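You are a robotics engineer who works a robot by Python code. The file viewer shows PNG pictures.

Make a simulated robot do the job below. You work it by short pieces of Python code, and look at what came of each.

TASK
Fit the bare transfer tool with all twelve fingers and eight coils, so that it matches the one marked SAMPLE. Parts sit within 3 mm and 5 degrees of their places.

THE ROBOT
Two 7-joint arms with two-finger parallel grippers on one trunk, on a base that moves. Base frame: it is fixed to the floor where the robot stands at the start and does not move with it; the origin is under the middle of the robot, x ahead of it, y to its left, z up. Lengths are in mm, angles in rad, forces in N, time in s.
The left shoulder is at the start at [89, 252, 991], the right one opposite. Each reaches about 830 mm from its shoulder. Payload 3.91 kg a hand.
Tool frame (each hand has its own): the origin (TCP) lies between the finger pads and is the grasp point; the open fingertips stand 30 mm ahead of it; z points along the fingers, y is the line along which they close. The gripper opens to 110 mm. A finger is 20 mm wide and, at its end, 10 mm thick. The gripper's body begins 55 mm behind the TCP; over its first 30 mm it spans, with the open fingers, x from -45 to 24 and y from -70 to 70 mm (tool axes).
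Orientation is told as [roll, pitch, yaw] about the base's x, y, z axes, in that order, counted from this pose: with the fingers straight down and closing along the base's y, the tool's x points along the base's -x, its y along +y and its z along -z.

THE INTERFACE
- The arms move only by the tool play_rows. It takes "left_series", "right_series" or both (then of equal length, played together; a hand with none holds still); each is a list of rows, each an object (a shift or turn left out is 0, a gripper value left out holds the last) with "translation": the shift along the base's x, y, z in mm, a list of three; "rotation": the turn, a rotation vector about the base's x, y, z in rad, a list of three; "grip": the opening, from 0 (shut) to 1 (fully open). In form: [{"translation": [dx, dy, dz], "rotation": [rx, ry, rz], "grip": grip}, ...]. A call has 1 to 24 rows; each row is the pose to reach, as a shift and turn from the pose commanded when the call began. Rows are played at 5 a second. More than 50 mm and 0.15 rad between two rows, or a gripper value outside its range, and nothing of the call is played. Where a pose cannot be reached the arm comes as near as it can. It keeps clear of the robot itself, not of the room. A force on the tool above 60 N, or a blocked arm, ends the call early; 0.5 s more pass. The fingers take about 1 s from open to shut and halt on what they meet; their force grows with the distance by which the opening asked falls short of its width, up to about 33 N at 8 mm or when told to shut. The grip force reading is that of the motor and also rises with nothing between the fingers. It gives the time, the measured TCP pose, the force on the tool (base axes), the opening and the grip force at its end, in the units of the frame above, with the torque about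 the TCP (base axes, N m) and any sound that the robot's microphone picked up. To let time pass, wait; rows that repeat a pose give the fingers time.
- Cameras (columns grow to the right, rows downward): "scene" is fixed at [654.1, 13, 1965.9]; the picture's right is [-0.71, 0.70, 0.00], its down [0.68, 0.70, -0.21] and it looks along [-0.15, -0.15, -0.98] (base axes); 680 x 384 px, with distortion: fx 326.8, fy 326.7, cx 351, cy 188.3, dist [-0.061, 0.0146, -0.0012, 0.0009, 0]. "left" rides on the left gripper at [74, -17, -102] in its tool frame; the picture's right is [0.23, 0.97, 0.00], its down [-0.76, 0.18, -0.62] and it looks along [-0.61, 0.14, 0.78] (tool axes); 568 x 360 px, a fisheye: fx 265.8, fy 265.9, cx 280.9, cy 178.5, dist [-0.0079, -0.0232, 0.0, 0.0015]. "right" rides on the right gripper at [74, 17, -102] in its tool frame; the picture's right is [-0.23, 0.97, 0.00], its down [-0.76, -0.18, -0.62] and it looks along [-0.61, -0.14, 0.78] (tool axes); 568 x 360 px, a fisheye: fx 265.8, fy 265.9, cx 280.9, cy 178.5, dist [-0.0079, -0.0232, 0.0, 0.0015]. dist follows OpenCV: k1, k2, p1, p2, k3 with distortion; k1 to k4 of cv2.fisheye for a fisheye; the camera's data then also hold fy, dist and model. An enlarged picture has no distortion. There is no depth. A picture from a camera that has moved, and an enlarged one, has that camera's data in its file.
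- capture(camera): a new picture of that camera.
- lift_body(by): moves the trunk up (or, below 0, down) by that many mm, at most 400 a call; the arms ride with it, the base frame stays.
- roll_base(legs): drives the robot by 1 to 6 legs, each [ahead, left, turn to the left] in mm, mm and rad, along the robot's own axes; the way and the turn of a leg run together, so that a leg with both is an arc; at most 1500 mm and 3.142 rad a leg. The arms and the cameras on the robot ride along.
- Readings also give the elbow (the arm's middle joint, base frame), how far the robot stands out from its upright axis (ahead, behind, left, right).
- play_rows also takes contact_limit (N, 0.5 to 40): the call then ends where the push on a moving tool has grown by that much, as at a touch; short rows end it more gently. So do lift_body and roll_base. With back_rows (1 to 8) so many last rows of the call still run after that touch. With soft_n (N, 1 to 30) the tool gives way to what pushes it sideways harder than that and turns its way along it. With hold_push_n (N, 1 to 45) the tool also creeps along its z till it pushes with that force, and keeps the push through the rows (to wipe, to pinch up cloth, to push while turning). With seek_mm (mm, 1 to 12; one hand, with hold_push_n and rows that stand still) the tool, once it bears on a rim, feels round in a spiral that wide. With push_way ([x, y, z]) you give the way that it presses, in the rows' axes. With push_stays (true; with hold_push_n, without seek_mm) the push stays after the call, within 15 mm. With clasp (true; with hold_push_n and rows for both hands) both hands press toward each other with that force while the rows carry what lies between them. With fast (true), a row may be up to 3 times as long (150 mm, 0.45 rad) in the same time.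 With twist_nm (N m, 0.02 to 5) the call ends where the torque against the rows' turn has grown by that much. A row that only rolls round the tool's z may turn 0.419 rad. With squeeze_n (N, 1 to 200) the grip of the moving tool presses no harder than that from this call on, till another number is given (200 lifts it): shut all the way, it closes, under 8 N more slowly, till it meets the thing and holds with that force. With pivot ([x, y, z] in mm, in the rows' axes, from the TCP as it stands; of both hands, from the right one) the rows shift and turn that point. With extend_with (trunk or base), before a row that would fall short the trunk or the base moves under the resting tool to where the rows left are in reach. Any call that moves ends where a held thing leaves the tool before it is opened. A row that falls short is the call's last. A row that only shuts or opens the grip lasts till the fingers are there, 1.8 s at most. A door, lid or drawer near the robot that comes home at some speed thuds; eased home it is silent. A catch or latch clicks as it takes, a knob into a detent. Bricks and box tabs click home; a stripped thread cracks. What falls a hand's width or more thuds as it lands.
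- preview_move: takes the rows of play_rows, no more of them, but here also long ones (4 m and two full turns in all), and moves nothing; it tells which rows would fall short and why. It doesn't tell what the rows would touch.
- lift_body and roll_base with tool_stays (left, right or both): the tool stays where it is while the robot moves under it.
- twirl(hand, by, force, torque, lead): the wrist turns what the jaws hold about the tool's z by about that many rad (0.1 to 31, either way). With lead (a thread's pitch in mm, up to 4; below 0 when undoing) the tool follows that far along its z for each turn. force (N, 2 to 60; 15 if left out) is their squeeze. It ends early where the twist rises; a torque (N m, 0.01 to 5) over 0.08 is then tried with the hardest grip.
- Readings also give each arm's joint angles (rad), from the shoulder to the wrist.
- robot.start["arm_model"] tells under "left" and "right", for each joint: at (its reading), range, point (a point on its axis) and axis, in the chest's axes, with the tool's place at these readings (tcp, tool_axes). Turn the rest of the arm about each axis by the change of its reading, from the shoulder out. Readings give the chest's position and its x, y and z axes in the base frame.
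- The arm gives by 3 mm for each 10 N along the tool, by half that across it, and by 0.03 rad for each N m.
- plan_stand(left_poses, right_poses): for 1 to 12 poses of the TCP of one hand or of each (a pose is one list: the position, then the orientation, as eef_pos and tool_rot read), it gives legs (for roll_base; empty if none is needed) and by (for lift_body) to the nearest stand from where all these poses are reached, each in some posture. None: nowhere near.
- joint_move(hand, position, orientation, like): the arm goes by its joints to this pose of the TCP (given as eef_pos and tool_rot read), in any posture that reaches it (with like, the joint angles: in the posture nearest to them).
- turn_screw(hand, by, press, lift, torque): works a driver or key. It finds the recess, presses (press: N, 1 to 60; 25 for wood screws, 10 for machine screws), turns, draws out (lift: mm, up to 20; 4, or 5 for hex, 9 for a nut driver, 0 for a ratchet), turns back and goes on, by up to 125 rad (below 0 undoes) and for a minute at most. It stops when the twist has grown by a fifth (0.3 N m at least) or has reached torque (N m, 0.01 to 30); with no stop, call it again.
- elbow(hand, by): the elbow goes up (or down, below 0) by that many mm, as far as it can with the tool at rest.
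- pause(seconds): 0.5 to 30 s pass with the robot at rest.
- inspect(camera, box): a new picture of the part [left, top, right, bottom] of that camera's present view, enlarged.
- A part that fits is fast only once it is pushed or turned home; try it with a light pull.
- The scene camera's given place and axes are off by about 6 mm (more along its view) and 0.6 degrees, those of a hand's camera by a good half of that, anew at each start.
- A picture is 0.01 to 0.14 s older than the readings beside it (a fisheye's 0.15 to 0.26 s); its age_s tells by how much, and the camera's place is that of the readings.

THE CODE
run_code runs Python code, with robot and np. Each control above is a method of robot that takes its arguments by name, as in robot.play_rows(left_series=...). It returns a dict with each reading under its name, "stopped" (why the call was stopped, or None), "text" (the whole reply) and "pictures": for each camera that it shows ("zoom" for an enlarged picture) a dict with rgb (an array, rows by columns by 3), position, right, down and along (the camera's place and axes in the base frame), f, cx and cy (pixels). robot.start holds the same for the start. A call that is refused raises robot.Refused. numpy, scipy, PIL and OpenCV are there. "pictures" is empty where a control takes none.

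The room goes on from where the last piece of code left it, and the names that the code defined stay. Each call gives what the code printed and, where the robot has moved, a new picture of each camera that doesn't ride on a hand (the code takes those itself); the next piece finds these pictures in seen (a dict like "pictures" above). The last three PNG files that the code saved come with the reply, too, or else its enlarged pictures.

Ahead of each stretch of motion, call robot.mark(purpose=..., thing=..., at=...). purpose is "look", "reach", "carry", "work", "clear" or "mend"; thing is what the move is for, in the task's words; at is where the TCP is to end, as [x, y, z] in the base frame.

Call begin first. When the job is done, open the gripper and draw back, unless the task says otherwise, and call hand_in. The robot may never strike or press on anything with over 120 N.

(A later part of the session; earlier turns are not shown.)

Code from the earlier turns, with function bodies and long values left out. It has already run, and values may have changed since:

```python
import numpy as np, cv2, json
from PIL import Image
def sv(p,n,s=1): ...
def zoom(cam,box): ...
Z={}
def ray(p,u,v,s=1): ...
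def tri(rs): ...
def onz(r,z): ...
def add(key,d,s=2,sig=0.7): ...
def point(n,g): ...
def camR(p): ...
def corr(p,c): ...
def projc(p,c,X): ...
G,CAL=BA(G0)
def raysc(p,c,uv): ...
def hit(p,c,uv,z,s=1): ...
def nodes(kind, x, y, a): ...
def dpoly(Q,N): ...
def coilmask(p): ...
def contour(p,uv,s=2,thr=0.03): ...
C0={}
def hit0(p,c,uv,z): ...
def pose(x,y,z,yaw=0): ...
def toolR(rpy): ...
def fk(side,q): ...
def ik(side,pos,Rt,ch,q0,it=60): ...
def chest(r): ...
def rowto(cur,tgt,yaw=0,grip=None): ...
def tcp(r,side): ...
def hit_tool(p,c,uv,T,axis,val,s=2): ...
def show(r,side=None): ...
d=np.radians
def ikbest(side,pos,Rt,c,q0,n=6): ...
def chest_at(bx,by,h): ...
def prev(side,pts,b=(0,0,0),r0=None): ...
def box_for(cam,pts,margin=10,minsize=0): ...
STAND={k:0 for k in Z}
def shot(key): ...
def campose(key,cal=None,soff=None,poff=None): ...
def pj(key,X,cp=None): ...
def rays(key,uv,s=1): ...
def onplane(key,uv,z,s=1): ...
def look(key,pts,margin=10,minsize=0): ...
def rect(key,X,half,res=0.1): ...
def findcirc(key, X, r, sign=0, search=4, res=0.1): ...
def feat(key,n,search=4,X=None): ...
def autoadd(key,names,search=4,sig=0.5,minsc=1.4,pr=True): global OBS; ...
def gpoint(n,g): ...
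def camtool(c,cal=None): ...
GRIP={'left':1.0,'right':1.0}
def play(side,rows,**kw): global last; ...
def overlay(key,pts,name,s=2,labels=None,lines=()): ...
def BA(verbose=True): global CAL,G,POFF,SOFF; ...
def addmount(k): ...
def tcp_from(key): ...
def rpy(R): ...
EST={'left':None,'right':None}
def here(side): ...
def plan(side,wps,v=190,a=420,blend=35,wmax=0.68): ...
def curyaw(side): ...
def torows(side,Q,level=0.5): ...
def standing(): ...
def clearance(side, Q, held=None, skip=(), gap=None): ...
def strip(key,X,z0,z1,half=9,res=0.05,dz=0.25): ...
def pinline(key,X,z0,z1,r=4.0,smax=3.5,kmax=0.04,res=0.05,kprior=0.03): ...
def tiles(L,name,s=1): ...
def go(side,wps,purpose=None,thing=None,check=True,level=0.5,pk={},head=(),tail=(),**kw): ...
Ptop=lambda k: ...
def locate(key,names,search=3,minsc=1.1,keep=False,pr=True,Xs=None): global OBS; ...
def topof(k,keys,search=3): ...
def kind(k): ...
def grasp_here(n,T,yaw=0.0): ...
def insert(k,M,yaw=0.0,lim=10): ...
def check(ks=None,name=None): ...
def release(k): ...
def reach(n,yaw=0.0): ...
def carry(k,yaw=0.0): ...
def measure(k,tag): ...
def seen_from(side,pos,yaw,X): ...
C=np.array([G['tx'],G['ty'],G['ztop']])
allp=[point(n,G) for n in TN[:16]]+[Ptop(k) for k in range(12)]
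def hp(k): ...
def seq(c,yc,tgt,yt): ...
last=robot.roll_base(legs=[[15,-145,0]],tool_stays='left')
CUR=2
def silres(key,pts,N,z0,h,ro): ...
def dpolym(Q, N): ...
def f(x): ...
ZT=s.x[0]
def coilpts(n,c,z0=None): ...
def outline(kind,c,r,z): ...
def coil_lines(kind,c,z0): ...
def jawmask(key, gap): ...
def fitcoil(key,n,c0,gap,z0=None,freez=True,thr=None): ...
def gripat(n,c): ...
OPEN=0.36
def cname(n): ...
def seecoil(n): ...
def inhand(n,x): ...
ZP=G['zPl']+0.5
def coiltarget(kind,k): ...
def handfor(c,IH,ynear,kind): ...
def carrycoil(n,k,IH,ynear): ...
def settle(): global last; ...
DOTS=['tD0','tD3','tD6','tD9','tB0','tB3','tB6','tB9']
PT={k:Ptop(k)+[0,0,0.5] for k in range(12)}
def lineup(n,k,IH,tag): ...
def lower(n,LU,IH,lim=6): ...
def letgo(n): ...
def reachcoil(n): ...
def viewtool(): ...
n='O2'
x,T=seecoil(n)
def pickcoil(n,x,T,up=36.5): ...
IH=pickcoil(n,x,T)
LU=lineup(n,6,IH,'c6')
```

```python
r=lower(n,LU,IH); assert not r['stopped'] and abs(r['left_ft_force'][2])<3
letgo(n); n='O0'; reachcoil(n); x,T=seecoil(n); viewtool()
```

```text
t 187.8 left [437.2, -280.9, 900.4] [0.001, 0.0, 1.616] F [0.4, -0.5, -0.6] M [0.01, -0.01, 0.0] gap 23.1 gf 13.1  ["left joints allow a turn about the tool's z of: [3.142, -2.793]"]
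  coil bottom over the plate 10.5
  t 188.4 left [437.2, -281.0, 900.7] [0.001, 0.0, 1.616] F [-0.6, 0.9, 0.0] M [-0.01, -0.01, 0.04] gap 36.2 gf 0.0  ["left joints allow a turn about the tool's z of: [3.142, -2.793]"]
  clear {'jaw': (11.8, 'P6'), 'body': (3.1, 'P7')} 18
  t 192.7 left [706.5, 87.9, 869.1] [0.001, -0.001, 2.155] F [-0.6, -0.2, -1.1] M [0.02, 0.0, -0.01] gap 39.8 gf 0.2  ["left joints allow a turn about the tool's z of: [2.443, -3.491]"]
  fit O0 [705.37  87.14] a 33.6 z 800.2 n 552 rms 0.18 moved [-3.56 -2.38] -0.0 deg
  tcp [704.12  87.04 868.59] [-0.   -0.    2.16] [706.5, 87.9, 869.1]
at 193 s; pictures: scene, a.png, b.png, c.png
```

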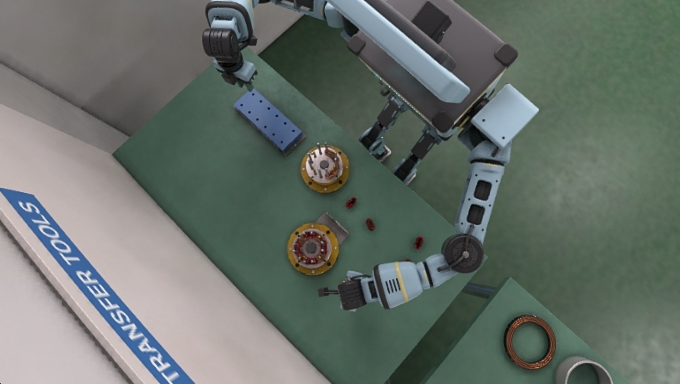

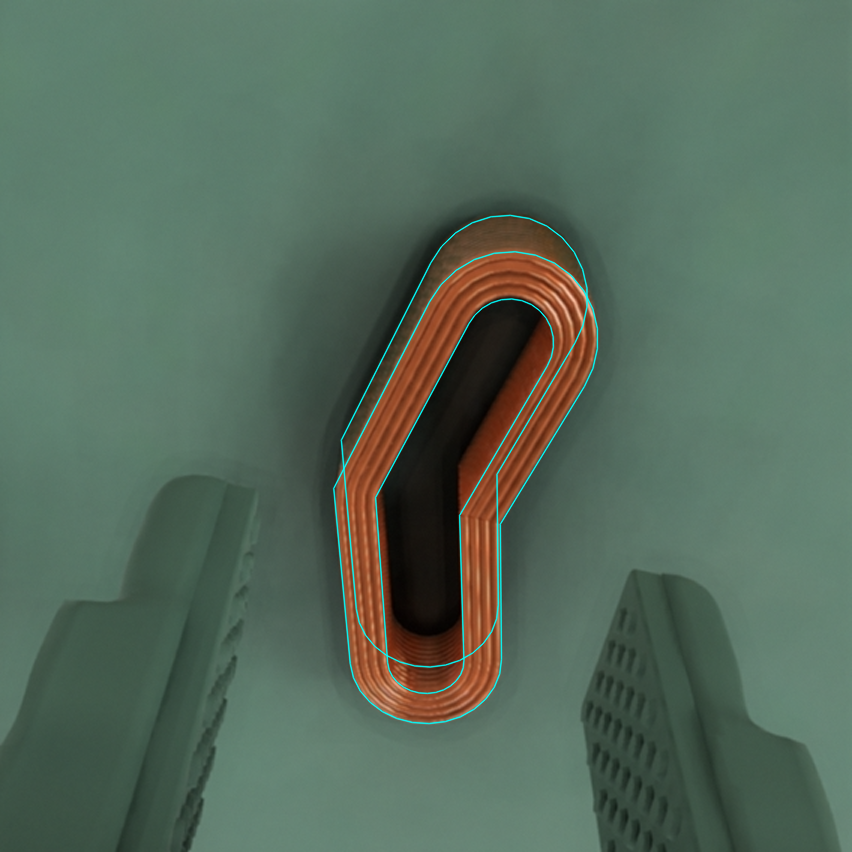

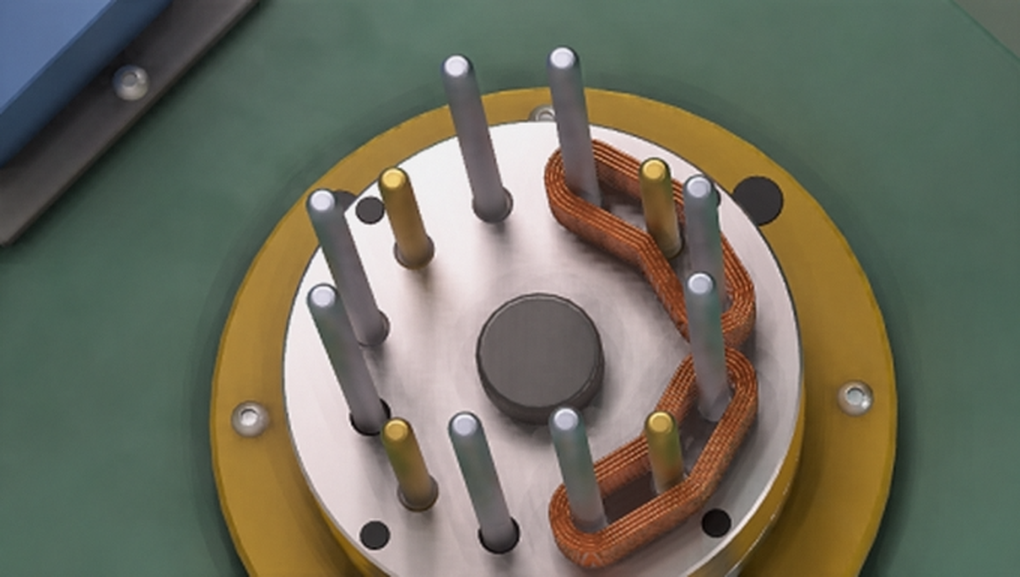

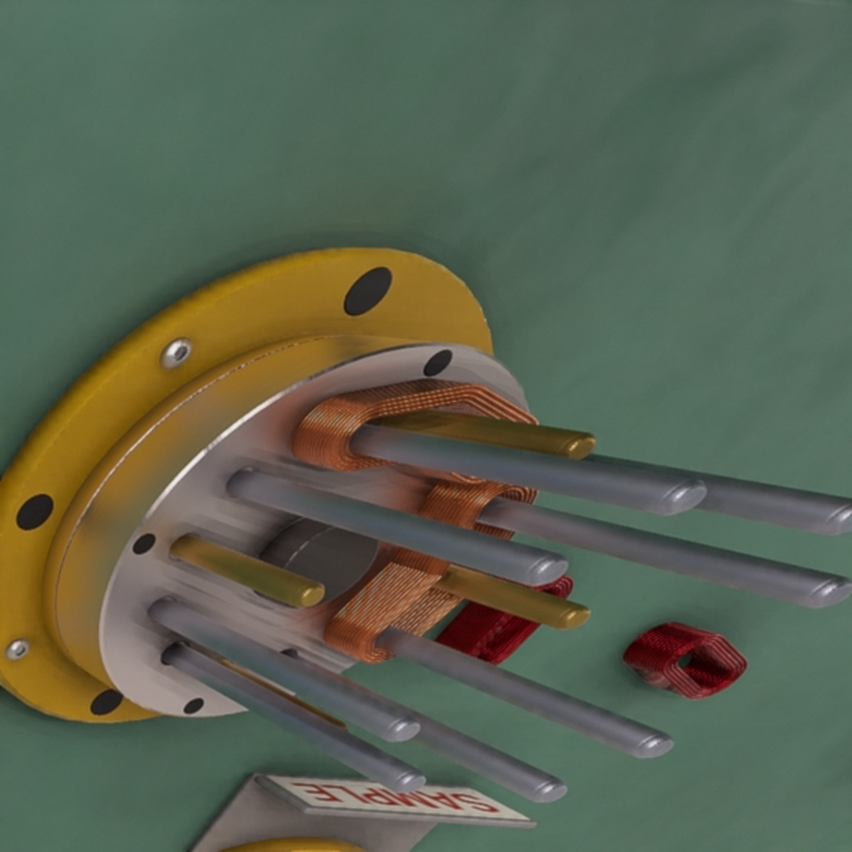

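```python
def tops(update=True):
    look('s_t',allp,4); Z['r_t']=zoom('right',[440,45,540,145]); STAND['r_t']=CUR
    locate('r_t',DOTS,search=4,minsc=1.5)
    for k in range(12):
        dv,e=topof(k,['r_t','s_t'],4); Y=findcirc('s_t',Ptop(k)+[0,0,0.6],2.8,-1,4)[0]
        print(' ',k,dv,e,'scene only',(Y-Ptop(k))[:2])
        if update: PT[k]=Y
tops()
```

```text
loc r_t 6 of 8 shift [ 1.25 -0.84 -0.32] [-0.69 -0.47 -0.72] rms 0.28
  0 [-2.49  0.75  1.86] [2.31, 2.31] scene only [-0.4 -0.2]
  1 [-1.69 -0.4  -2.43] [1.41, 1.41] scene only [ 0.1 -0. ]
  2 [ 0.48 -0.39  1.34] [0.59, 0.59] scene only [-0.2 -0.4]
  3 [ 0.09 -0.08  0.82] [0.15, 0.15] scene only [ 0.2 -0.2]
  4 [ 0.04 -0.78 -1.76] [0.28, 0.28] scene only [ 0.2 -0.1]
  5 [-0.62 -0.64 -1.98] [0.1, 0.1] scene only [-0.2  0.1]
  6 [-0.22 -0.25 -0.21] [0.08, 0.08] scene only [ 0.1 -0. ]
  7 [-1.6  -0.12  0.55] [0.02, 0.02] scene only [-1.6 -0.1]
  8 [ 0.27 -0.27  0.7 ] [0.04, 0.04] scene only [ 0.2 -0.3]
  9 [-0.56  0.08  0.14] [0.18, 0.18] scene only [-0.3  0.2]
  10 [-0.   -0.02  0.49] [0.08, 0.08] scene only [ 0.1 -0. ]
  11 [-1.6  -0.78 -2.52] [1.43, 1.43] scene only [ 0.2 -0.2]
at 193 s; pictures: 428_zoom.png, 429_zoom.png
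```

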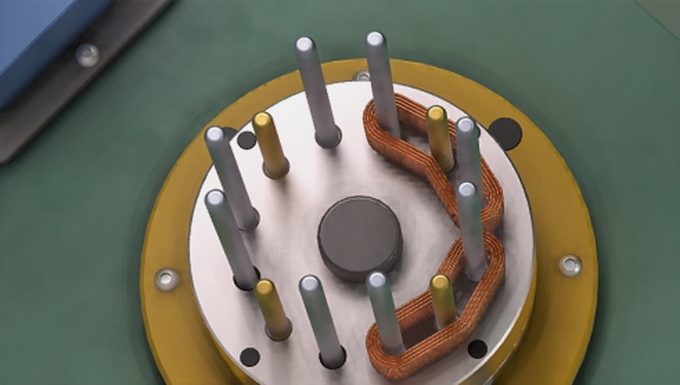

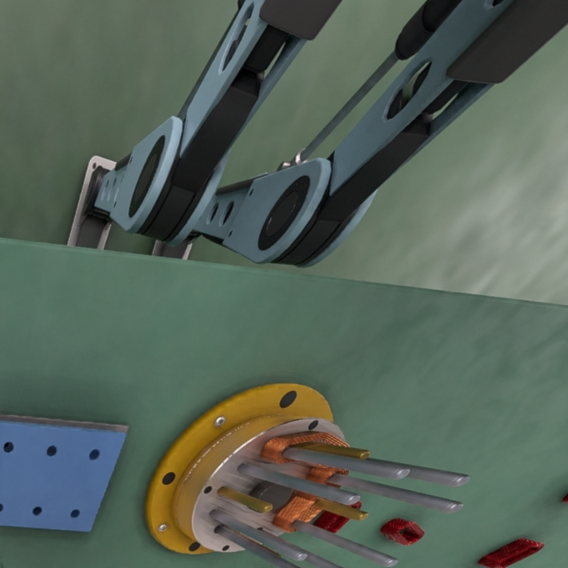

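```python
IH=pickcoil(n,x,T); Image.open('a.png').save('c.png')
carrycoil(n,0,IH,93); LU=lineup(n,0,IH,'c0')
```

```text
t 195.6 left [707.4, 86.5, 836.4] [0.001, -0.001, 2.155] F [0.5, 0.0, 0.1] M [-0.04, -0.03, -0.03] gap 23.3 gf 13.0  ["left joints allow a turn about the tool's z of: [2.443, -3.491]"]
  fit O0 [705.31  86.93] a 34.6 z 800.4 n 403 rms 0.13 moved [-0.06 -0.21] 1.0 deg
  in hand [-0.75 -0.55 36.66] angle 271.0 tilt [-0.27  0.96]
Traceback (most recent call last):
  File "code59", line 3, in <module>
    carrycoil(n,0,IH,93); LU=lineup(n,0,IH,'c0')
    ~~~~~~~~~^^^^^^^^^^^
  File "code53", line 16, in carrycoil
    assert np.linalg.norm(q[:2]-cc)>100 or q[2]>=zh-0.5,q
           ^^^^^^^^^^^^^^^^^^^^^^^^^^^^^^^^^^^^^^^^^^^^
AssertionError: [646.77 -31.81 969.9    1.93   0.  ]
at 196 s; pictures: scene, a.png, c.png
```

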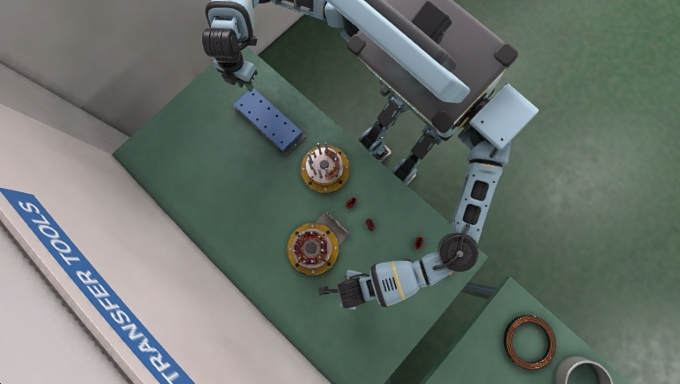

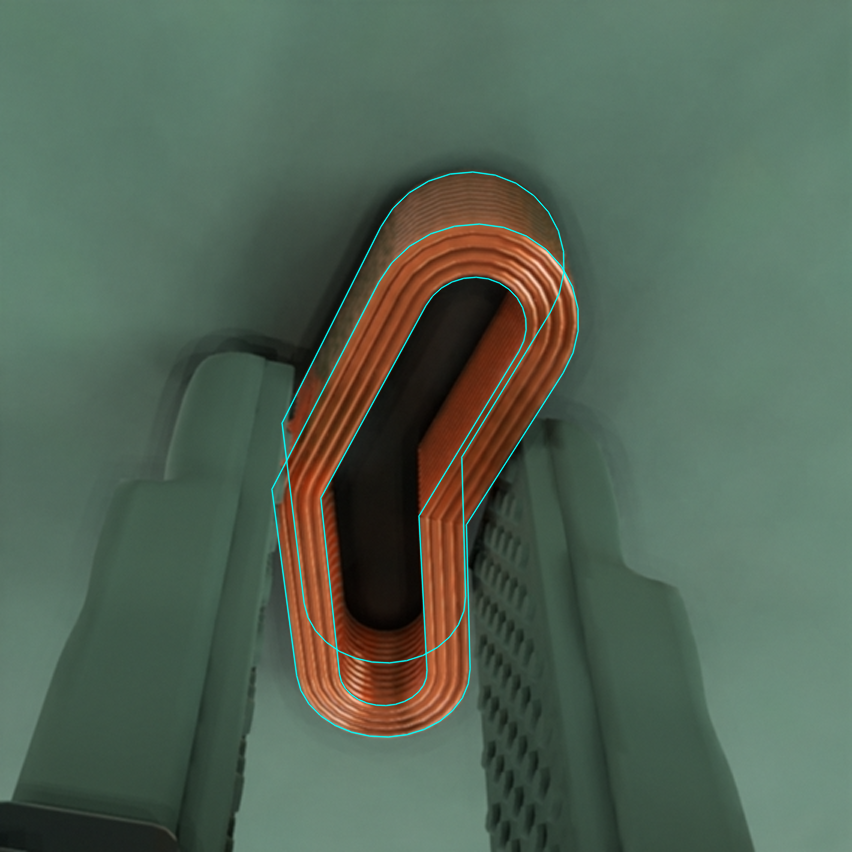

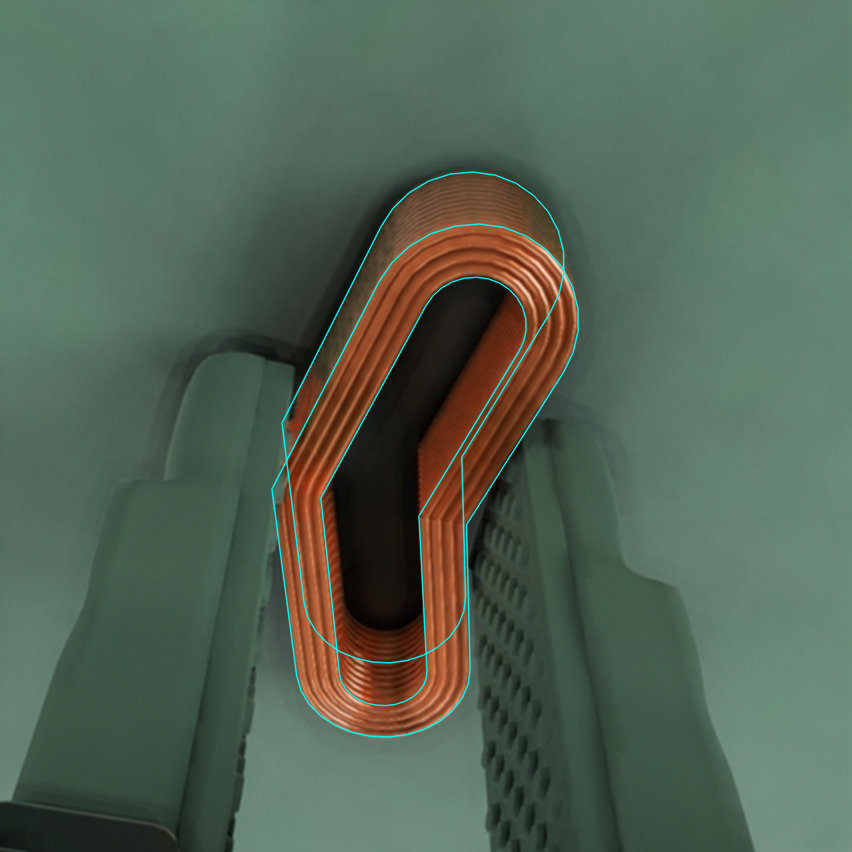

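```python
def carrycoil(n,k,IH,ynear):
    c=coiltarget(n[0],k); g,y=handfor(c,IH,d(ynear),n[0]); p=here('left')[0]; y0=curyaw('left'); zh=ZP+6.5+IH[0][2]
    u=(g-p[:2]); D=np.linalg.norm(u); u/=D; m=g-u*min(130,D*0.7)
    for up in (90,120,150,170,185):
        w=[(p[0],p[1],p[2]+up,y0,0),(m[0],m[1],zh+22,y0+(y-y0)*(0.85 if D>300 else 0.4),0),(g[0],g[1],zh+22,y,0),(g[0],g[1],zh,y,0)]
        pk=dict(blend=[45,50,18],v=215,wmax=0.72); Q=plan('left',w,**pk)
        if all(np.linalg.norm(q[:2]-cc)>105 or q[2]>=zh-0.5 for q in Q for cc in(C[:2],np.array([G['sx'],G['sy']]))) and clearance('left',Q,gap=24)['body'][0]>20: break
    else: raise RuntimeError('no path')
    print('  clear',up,clearance('left',Q,gap=24),len(Q))
    if len(Q)>21: go('left',w,'carry',cname(n)+' to its fingers on the transfer tool',pk=pk); settle()
    else: go('left',w,'carry',cname(n)+' to its fingers on the transfer tool',pk=pk,tail=[None]*3)
carrycoil(n,0,IH,93); LU=lineup(n,0,IH,'c0')
```

```text
clear 150 {'jaw': (16.8, 'P11'), 'body': (31.1, 's3')} 17
  t 199.7 left [525.6, -275.9, 996.0] [-0.002, -0.001, 1.603] F [0.1, 0.3, 0.1] M [-0.03, -0.02, -0.02] gap 23.3 gf 12.8  ["left joints allow a turn about the tool's z of: [2.967, -2.967]"]
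  loc l_c0 12 of 20 shift [ 1.5  -0.06 -0.51] [ 0.32 -0.48 -0.23] rms 0.60
  tcp [ 526.58 -275.36  995.12] tilt [-2.33  1.31] coil off [2.48 1.88] 0.2 deg gap over tips 5.7
  loc r_c0 10 of 20 shift [ 1.24 -0.67 -0.42] [-0.76 -0.23 -0.99] rms 0.32
at 200 s; pictures: scene, a.png, b.png
```

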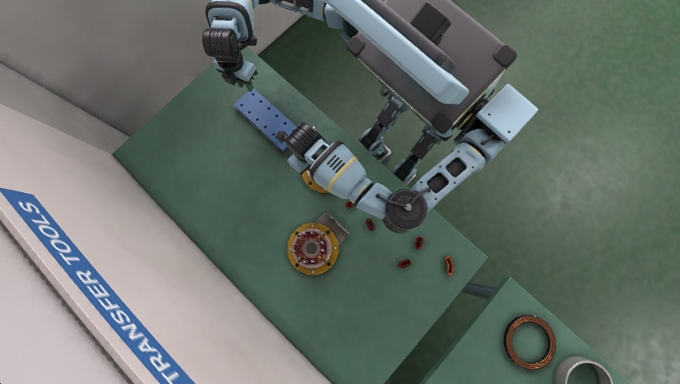

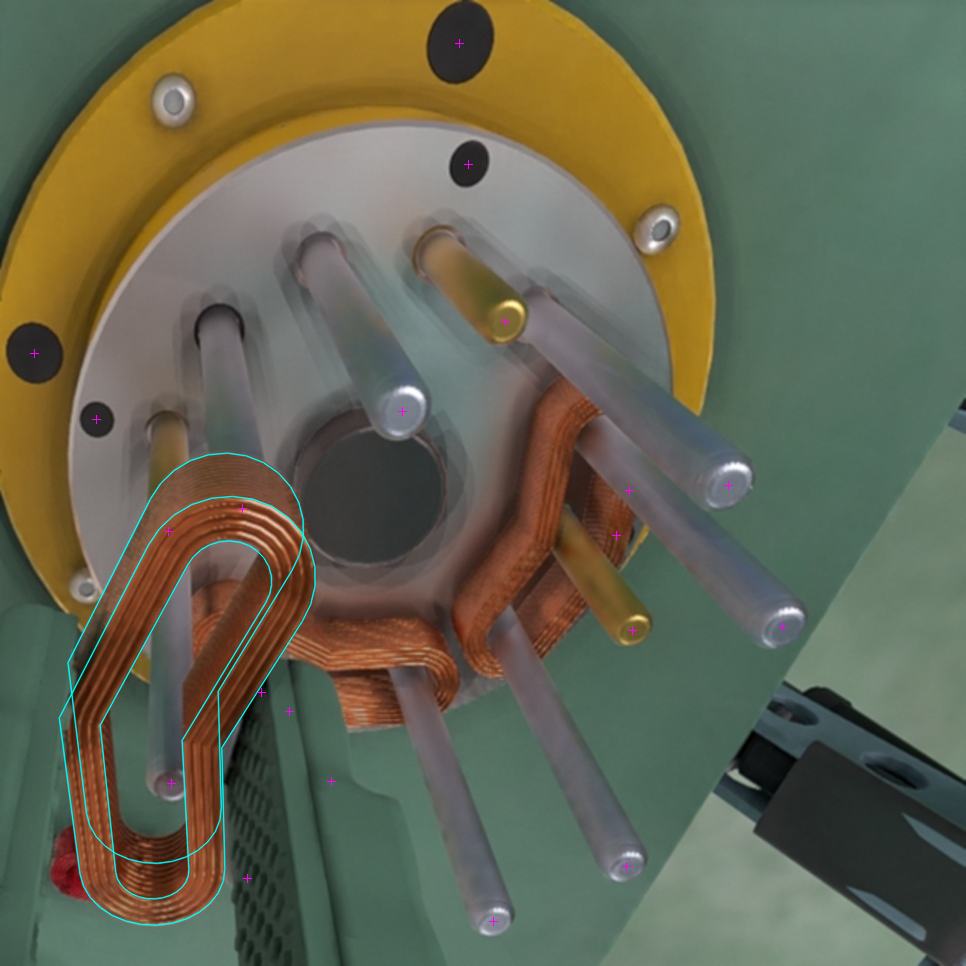

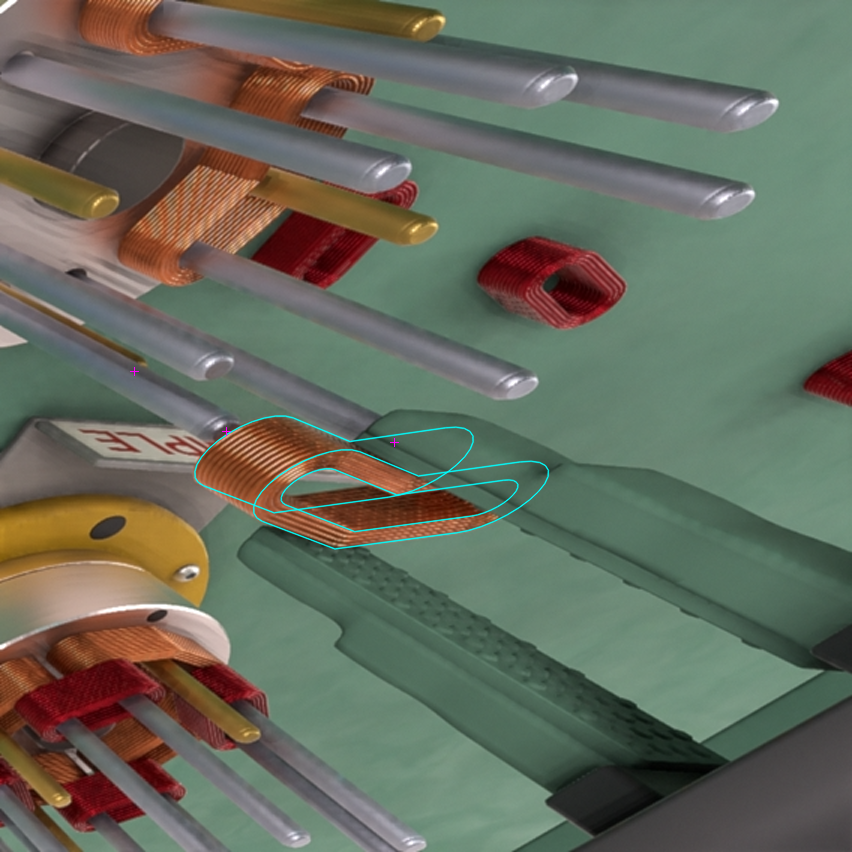

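```python
r=lower(n,LU,IH); assert not r['stopped'] and abs(r['left_ft_force'][2])<3
letgo(n); n='O3'; reachcoil(n); x,T=seecoil(n); viewtool()
```

```text
t 204.2 left [523.4, -277.7, 901.4] [-0.002, -0.001, 1.603] F [-1.1, 0.4, -1.4] M [-0.02, -0.01, 0.03] gap 23.3 gf 13.3  ["left joints allow a turn about the tool's z of: [2.967, -2.967]"]
  coil bottom over the plate 11.6
  t 204.8 left [523.4, -277.7, 901.5] [-0.002, -0.001, 1.603] F [-0.2, 0.1, 0.1] M [-0.02, 0.01, -0.02] gap 36.2 gf 0.0  ["left joints allow a turn about the tool's z of: [2.967, -2.967]"]
  clear {'jaw': (10.6, 'P11'), 'body': (3.6, 'P11')} 21
  t 209.7 left [408.5, 280.7, 868.8] [0.001, 0.002, 0.904] F [0.1, 0.3, -0.2] M [-0.01, -0.01, 0.01] gap 40.0 gf 0.0  ["left joints allow a turn about the tool's z of: [1.222, -4.712]"]
  fit O3 [408.36 282.77] a 141.8 z 801.4 n 578 rms 0.19 moved [-1.01  1.18] -0.1 deg
  tcp [408.78 280.87 870.3 ] [0.  0.  0.9] [408.5, 280.7, 868.8]
at 210 s; pictures: scene, a.png, b.png, c.png
```

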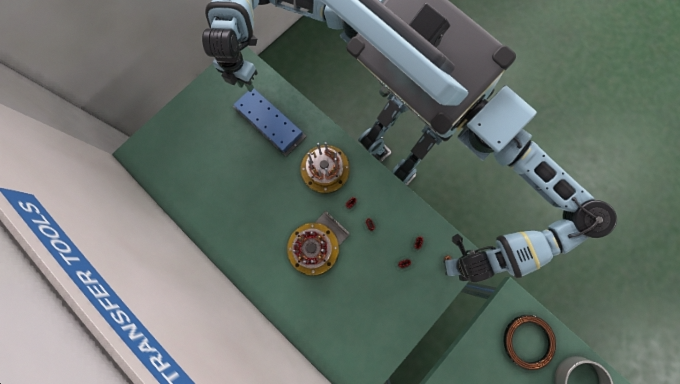

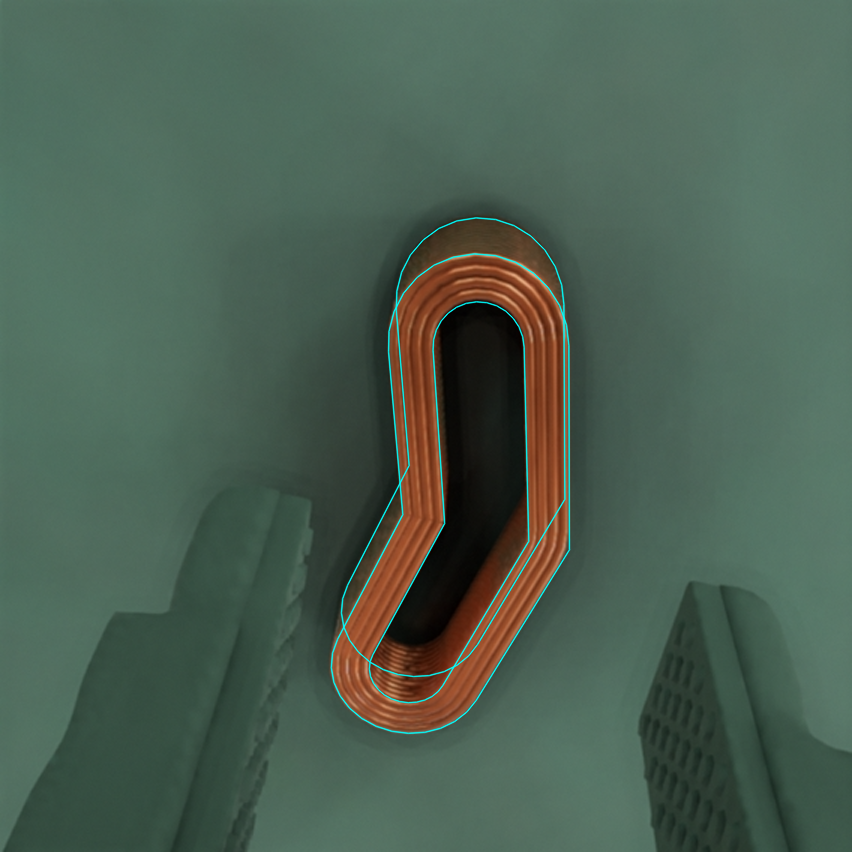

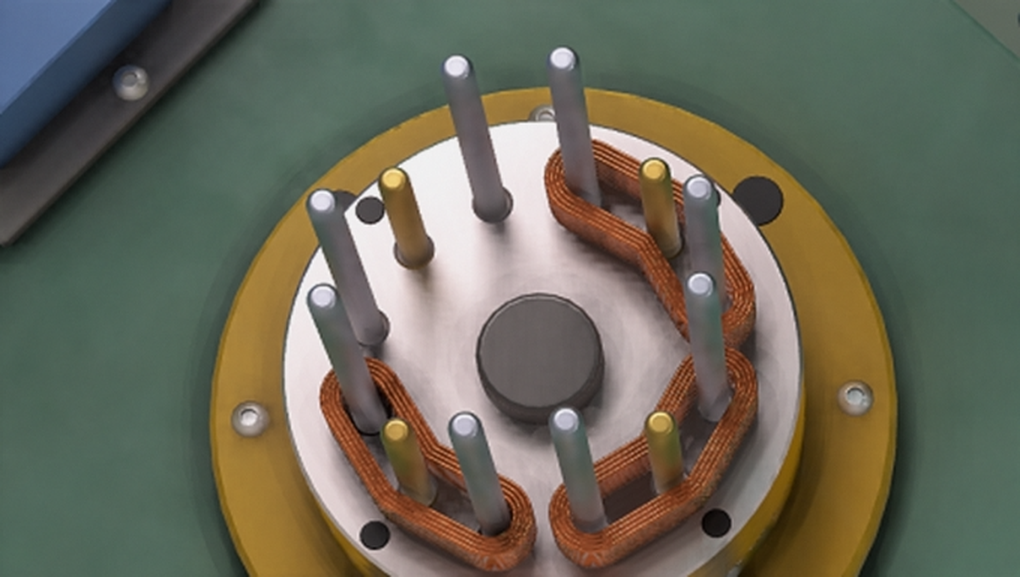

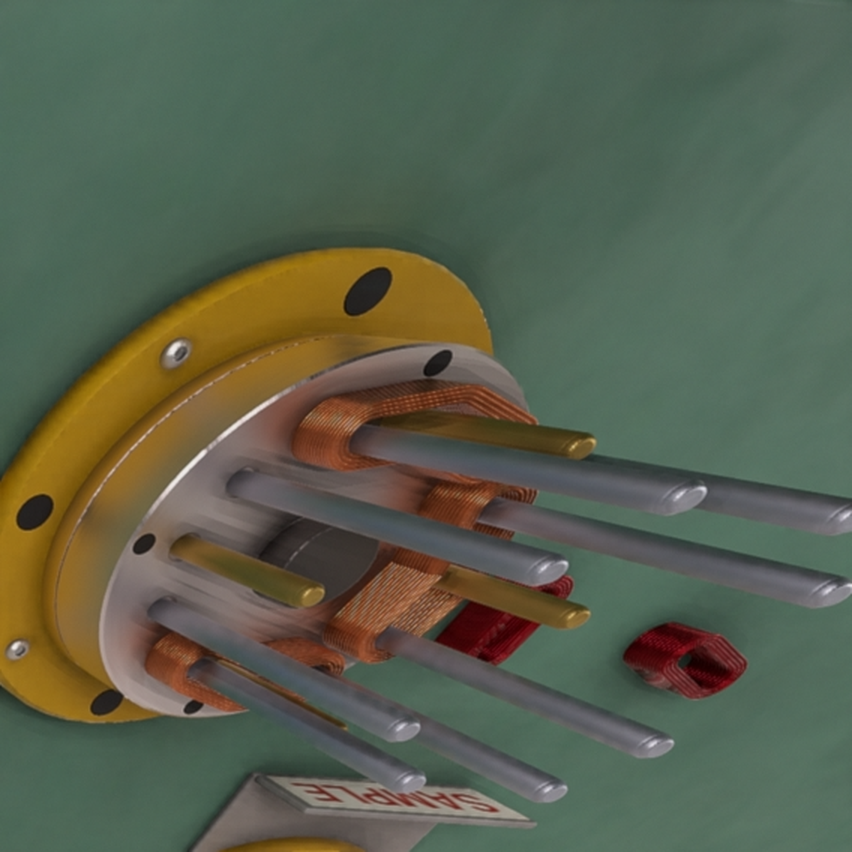

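```python
look('s_t',[point(m,G) for m in DOTS[:4]],3); locate_s=None
overlay('s_t',[],'d.png',s=2.2,lines=[outline('O',coiltarget('O',k),10.5,G['ztop']+15) for k in(0,3,6,9)])
IH=pickcoil(n,x,T)
carrycoil(n,9,IH,183); LU=lineup(n,9,IH,'c9'); Image.open('d.png').save('c.png')
```

```text
t 212.4 left [409.4, 280.5, 834.1] [-0.001, -0.004, 0.905] F [-0.2, -0.1, -1.0] M [0.0, 0.0, 0.01] gap 23.2 gf 13.0  ["left joints allow a turn about the tool's z of: [1.222, -4.712]"]
  fit O3 [407.64 281.89] a 142.7 z 800.8 n 394 rms 0.19 moved [-0.72 -0.87] 0.9 deg
  in hand [ 0.6   2.78 34.77] angle 90.8 tilt [ 0.01 -1.71]
  clear 90 {'jaw': (16.1, 'P8'), 'body': (96.8, 'P7')} 27
Traceback (most recent call last):
  File "code62", line 5, in <module>
    carrycoil(n,9,IH,183); LU=lineup(n,9,IH,'c9'); Image.open('d.png').save('c.png')
    ~~~~~~~~~^^^^^^^^^^^^
  File "code60", line 11, in carrycoil
    if len(Q)>21: go('left',w,'carry',cname(n)+' to its fingers on the transfer tool',pk=pk); settle()
                  ~~^^^^^^^^^^^^^^^^^^^^^^^^^^^^^^^^^^^^^^^^^^^^^^^^^^^^^^^^^^^^^^^^^^^^^^^^
  File "code31", line 11, in go
    assert len(rows)<=24,len(rows)
           ^^^^^^^^^^^^^
AssertionError: 27
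at 212 s; pictures: scene, d.png, a.png
```

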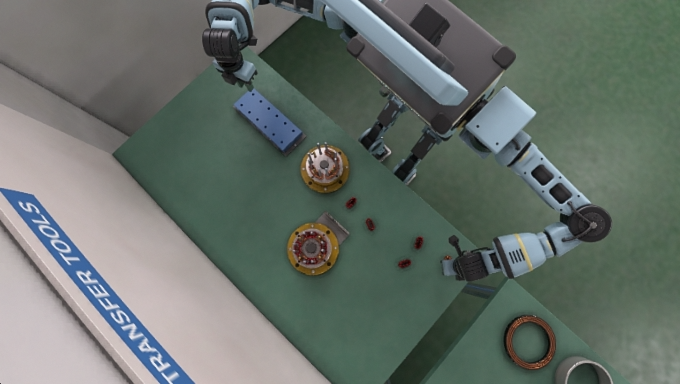

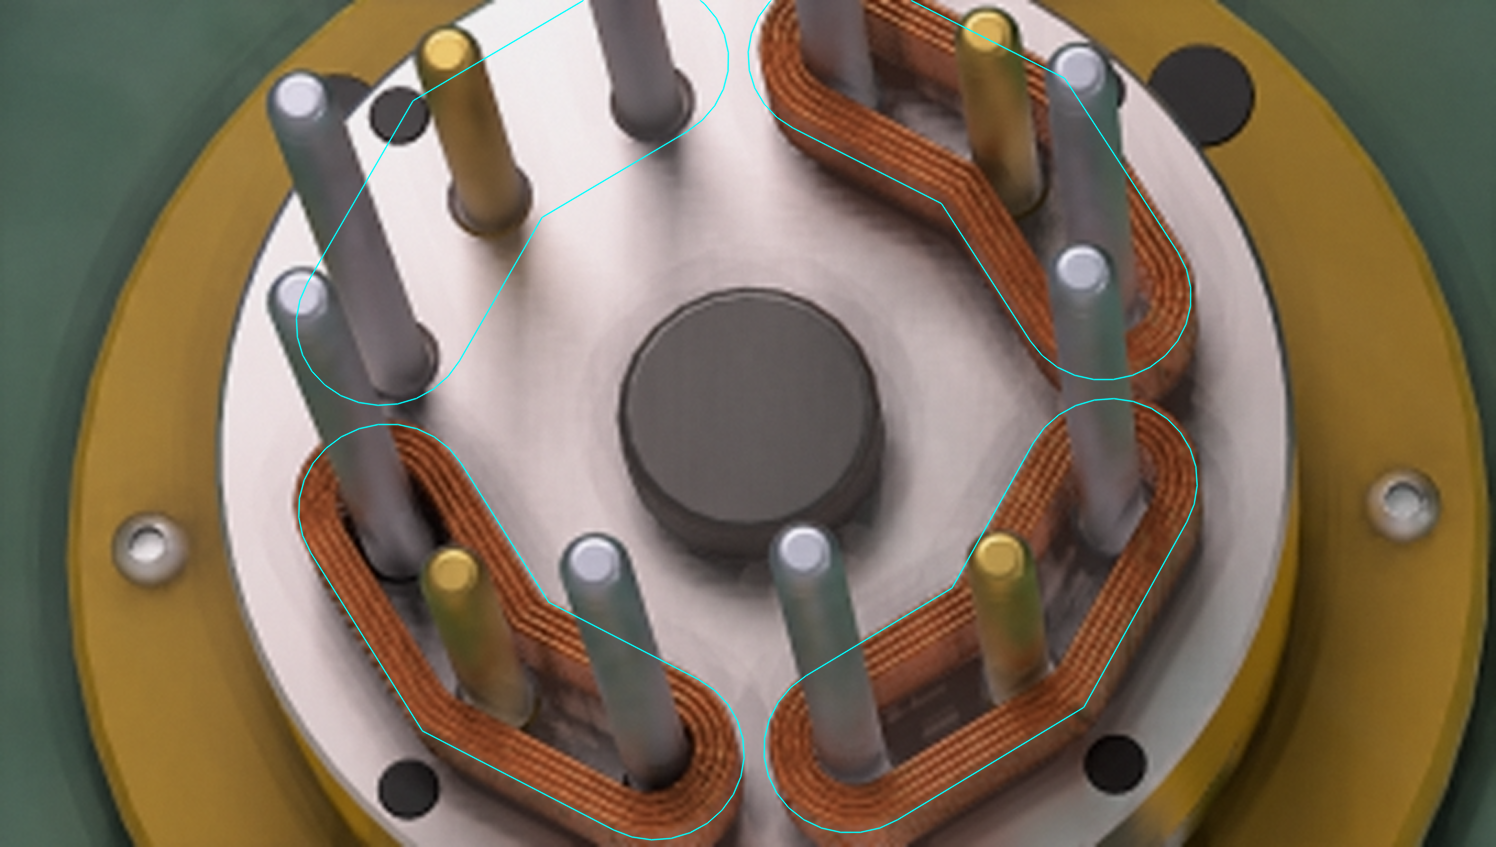

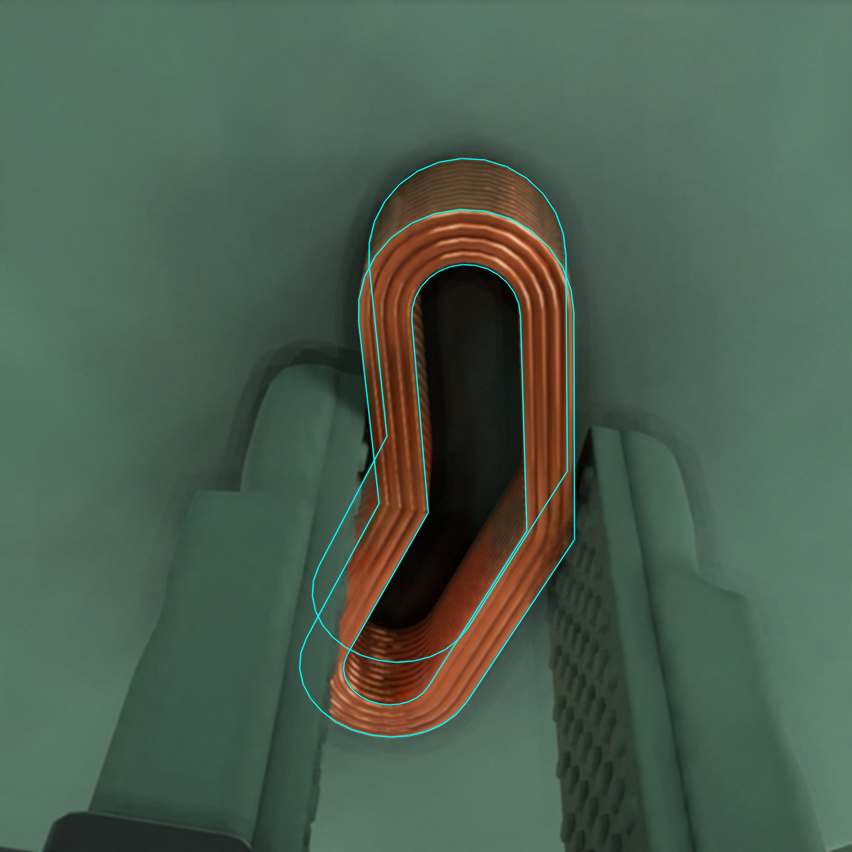

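```python
def plan(side,wps,v=190,a=420,blend=35,wmax=0.68):
    p0,Rc=here(side); W=np.array([[*p0,curyaw(side),GRIP[side]]]+[list(w) for w in wps],float)
    k=v/wmax
    def ln(dv): dv=np.atleast_2d(dv); return (np.linalg.norm(dv[:,:3],axis=1)**6+np.abs(dv[:,3]*k)**6)**(1/6)
    L=ln(np.diff(W,axis=0))
    pts=[W[0]]; bl=np.broadcast_to(blend,len(W)-2)
    for i in range(1,len(W)-1):
        b1=min(bl[i-1],L[i-1]*(0.5 if i>1 else 0.9)); b2=min(bl[i-1],L[i]*(0.5 if i<len(W)-2 else 0.9))
        A=W[i]+(W[i-1]-W[i])*b1/max(L[i-1],1e-6); B=W[i]+(W[i+1]-W[i])*b2/max(L[i],1e-6)
        for t in np.linspace(0,1,12): pts.append((1-t)**2*A+2*t*(1-t)*W[i]+t*t*B)
    pts.append(W[-1]); pts=np.array(pts)
    s=np.r_[0,np.cumsum(ln(np.diff(pts,axis=0))+1e-6)]; D=s[-1]
    ta=min(v/a,np.sqrt(D/a)); vp=a*ta; T=2*ta+(D-vp*ta)/vp; n=max(1,int(np.ceil(T/0.2)))
    tt=np.arange(1,n+1)/n*T
    ss=np.where(tt<ta,.5*a*tt**2,np.where(tt>T-ta,D-.5*a*(T-tt)**2,.5*a*ta**2+vp*(tt-ta)))
    return np.stack([np.interp(ss,s,pts[:,j]) for j in range(5)],1)
carrycoil(n,9,IH,183); LU=lineup(n,9,IH,'c9')
```

```text
clear 90 {'jaw': (16.1, 'P8'), 'body': (96.8, 'P7')} 22
  t 217.3 left [483.5, -322.0, 992.8] [0.002, 0.002, -3.108] F [-0.1, 0.7, -1.6] M [-0.03, 0.02, 0.01] gap 23.2 gf 13.0  ["left joints allow a turn about the tool's z of: [4.538, -1.396]"]
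  loc l_c9 8 of 20 shift [ 1.51  2.82 -1.39] [ 0.95 -0.86 -0.11] rms 0.33
  tcp [ 482.21 -320.39  992.58] tilt [2.   4.37] coil off [1.2  0.44] -0.0 deg gap over tips 5.1
  loc r_c9 10 of 20 shift [ 1.33 -0.48 -0.44] [-0.68 -0.24 -0.72] rms 0.30
at 218 s; pictures: scene, a.png, b.png
```

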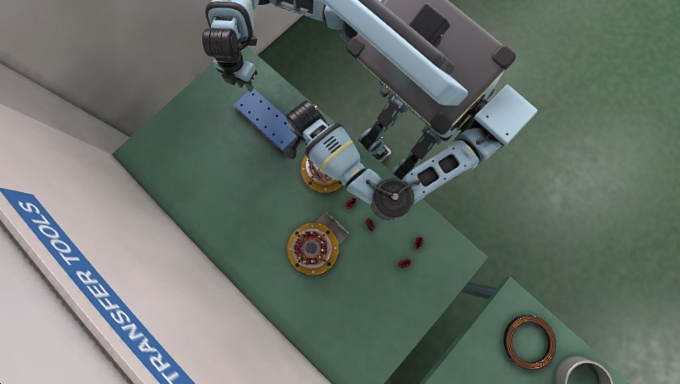

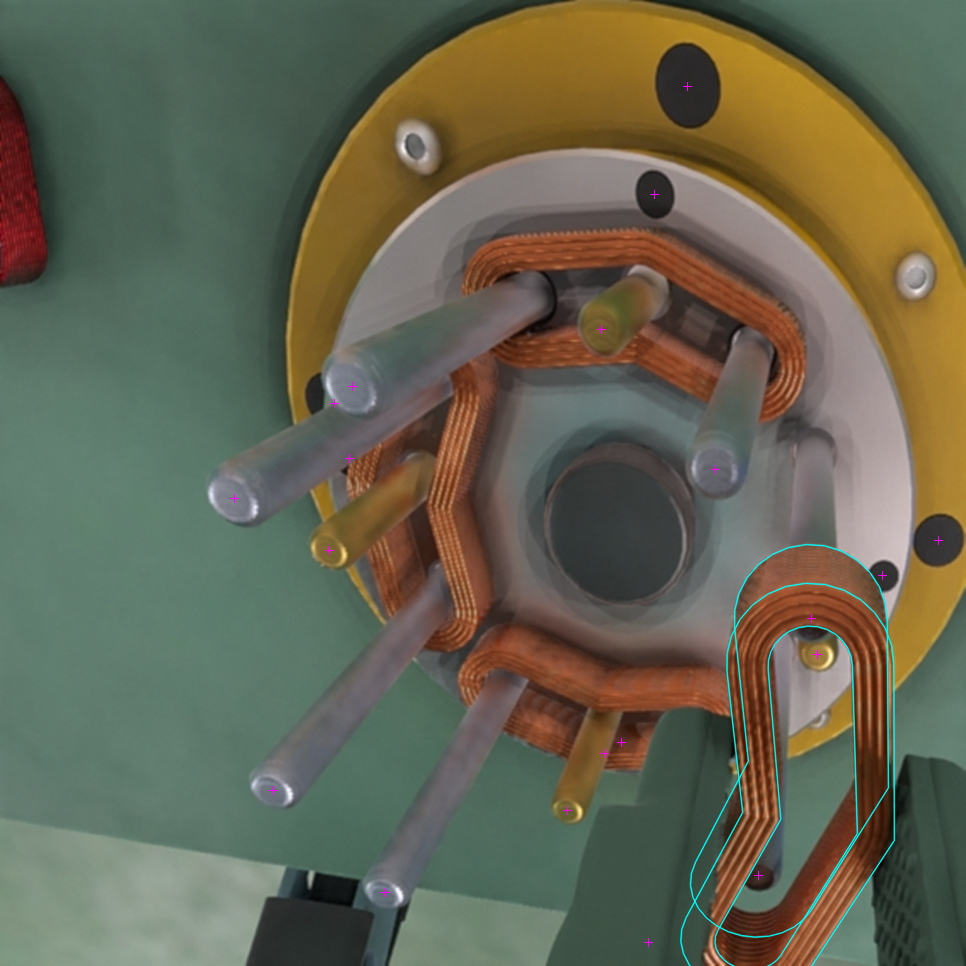

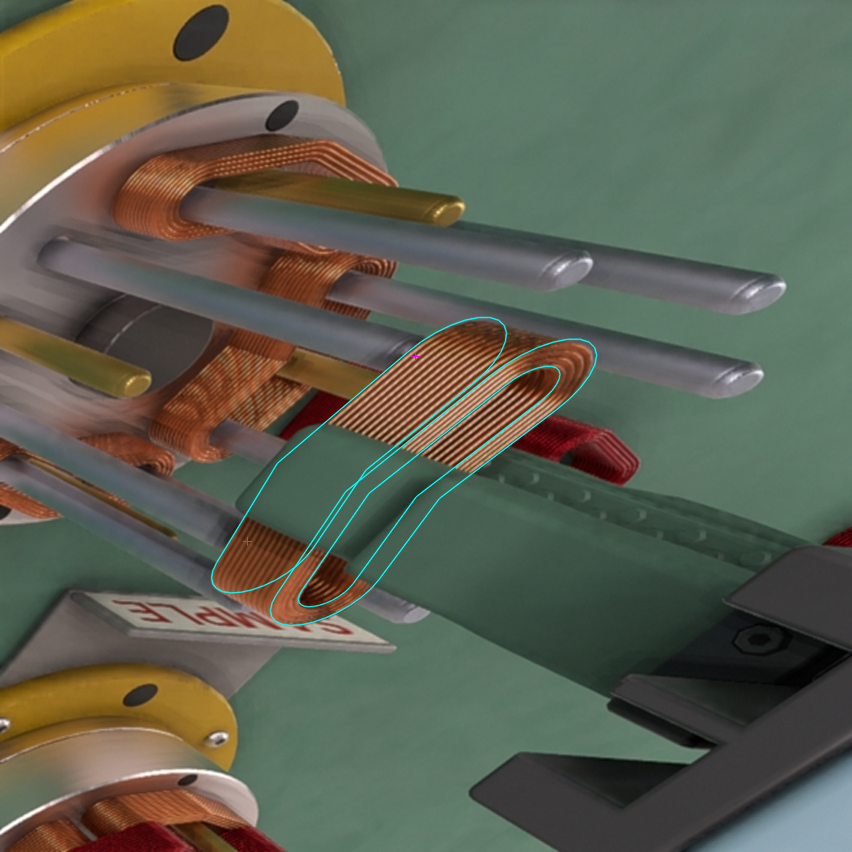

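```python
r=lower(n,LU,IH); assert not r['stopped'] and abs(r['left_ft_force'][2])<3
letgo(n); n='R0'; reachcoil(n); x,T=seecoil(n); viewtool()
```

```text
t 222.4 left [481.6, -320.5, 901.5] [-0.003, -0.002, -3.111] F [-0.3, 0.1, -1.5] M [-0.03, -0.01, -0.03] gap 23.2 gf 12.8  ["left joints allow a turn about the tool's z of: [4.538, -1.571]"]
  coil bottom over the plate 13.5
  t 223.0 left [481.3, -320.8, 901.4] [-0.003, -0.004, -3.111] F [1.1, 0.9, 0.5] M [0.0, -0.04, -0.01] gap 36.3 gf 0.0  ["left joints allow a turn about the tool's z of: [4.538, -1.571]"]
  clear {'jaw': (11.1, 'P9'), 'body': (3.6, 'P5')} 12
  t 226.1 left [500.1, -120.1, 869.4] [-0.001, -0.001, 3.137] F [0.2, -0.1, 0.0] M [0.02, 0.0, 0.02] gap 39.9 gf 0.1  ["left joints allow a turn about the tool's z of: [4.363, -1.571]"]
  fit R0 [ 498.96 -122.43] a 89.7 z 797.7 n 544 rms 0.17 moved [-2.26 -2.2 ] 0.1 deg
  tcp [ 499.55 -121.11  867.89] [-0.    0.    3.14] [500.1, -120.1, 869.4]
at 226 s; pictures: scene, a.png, b.png, c.png
```

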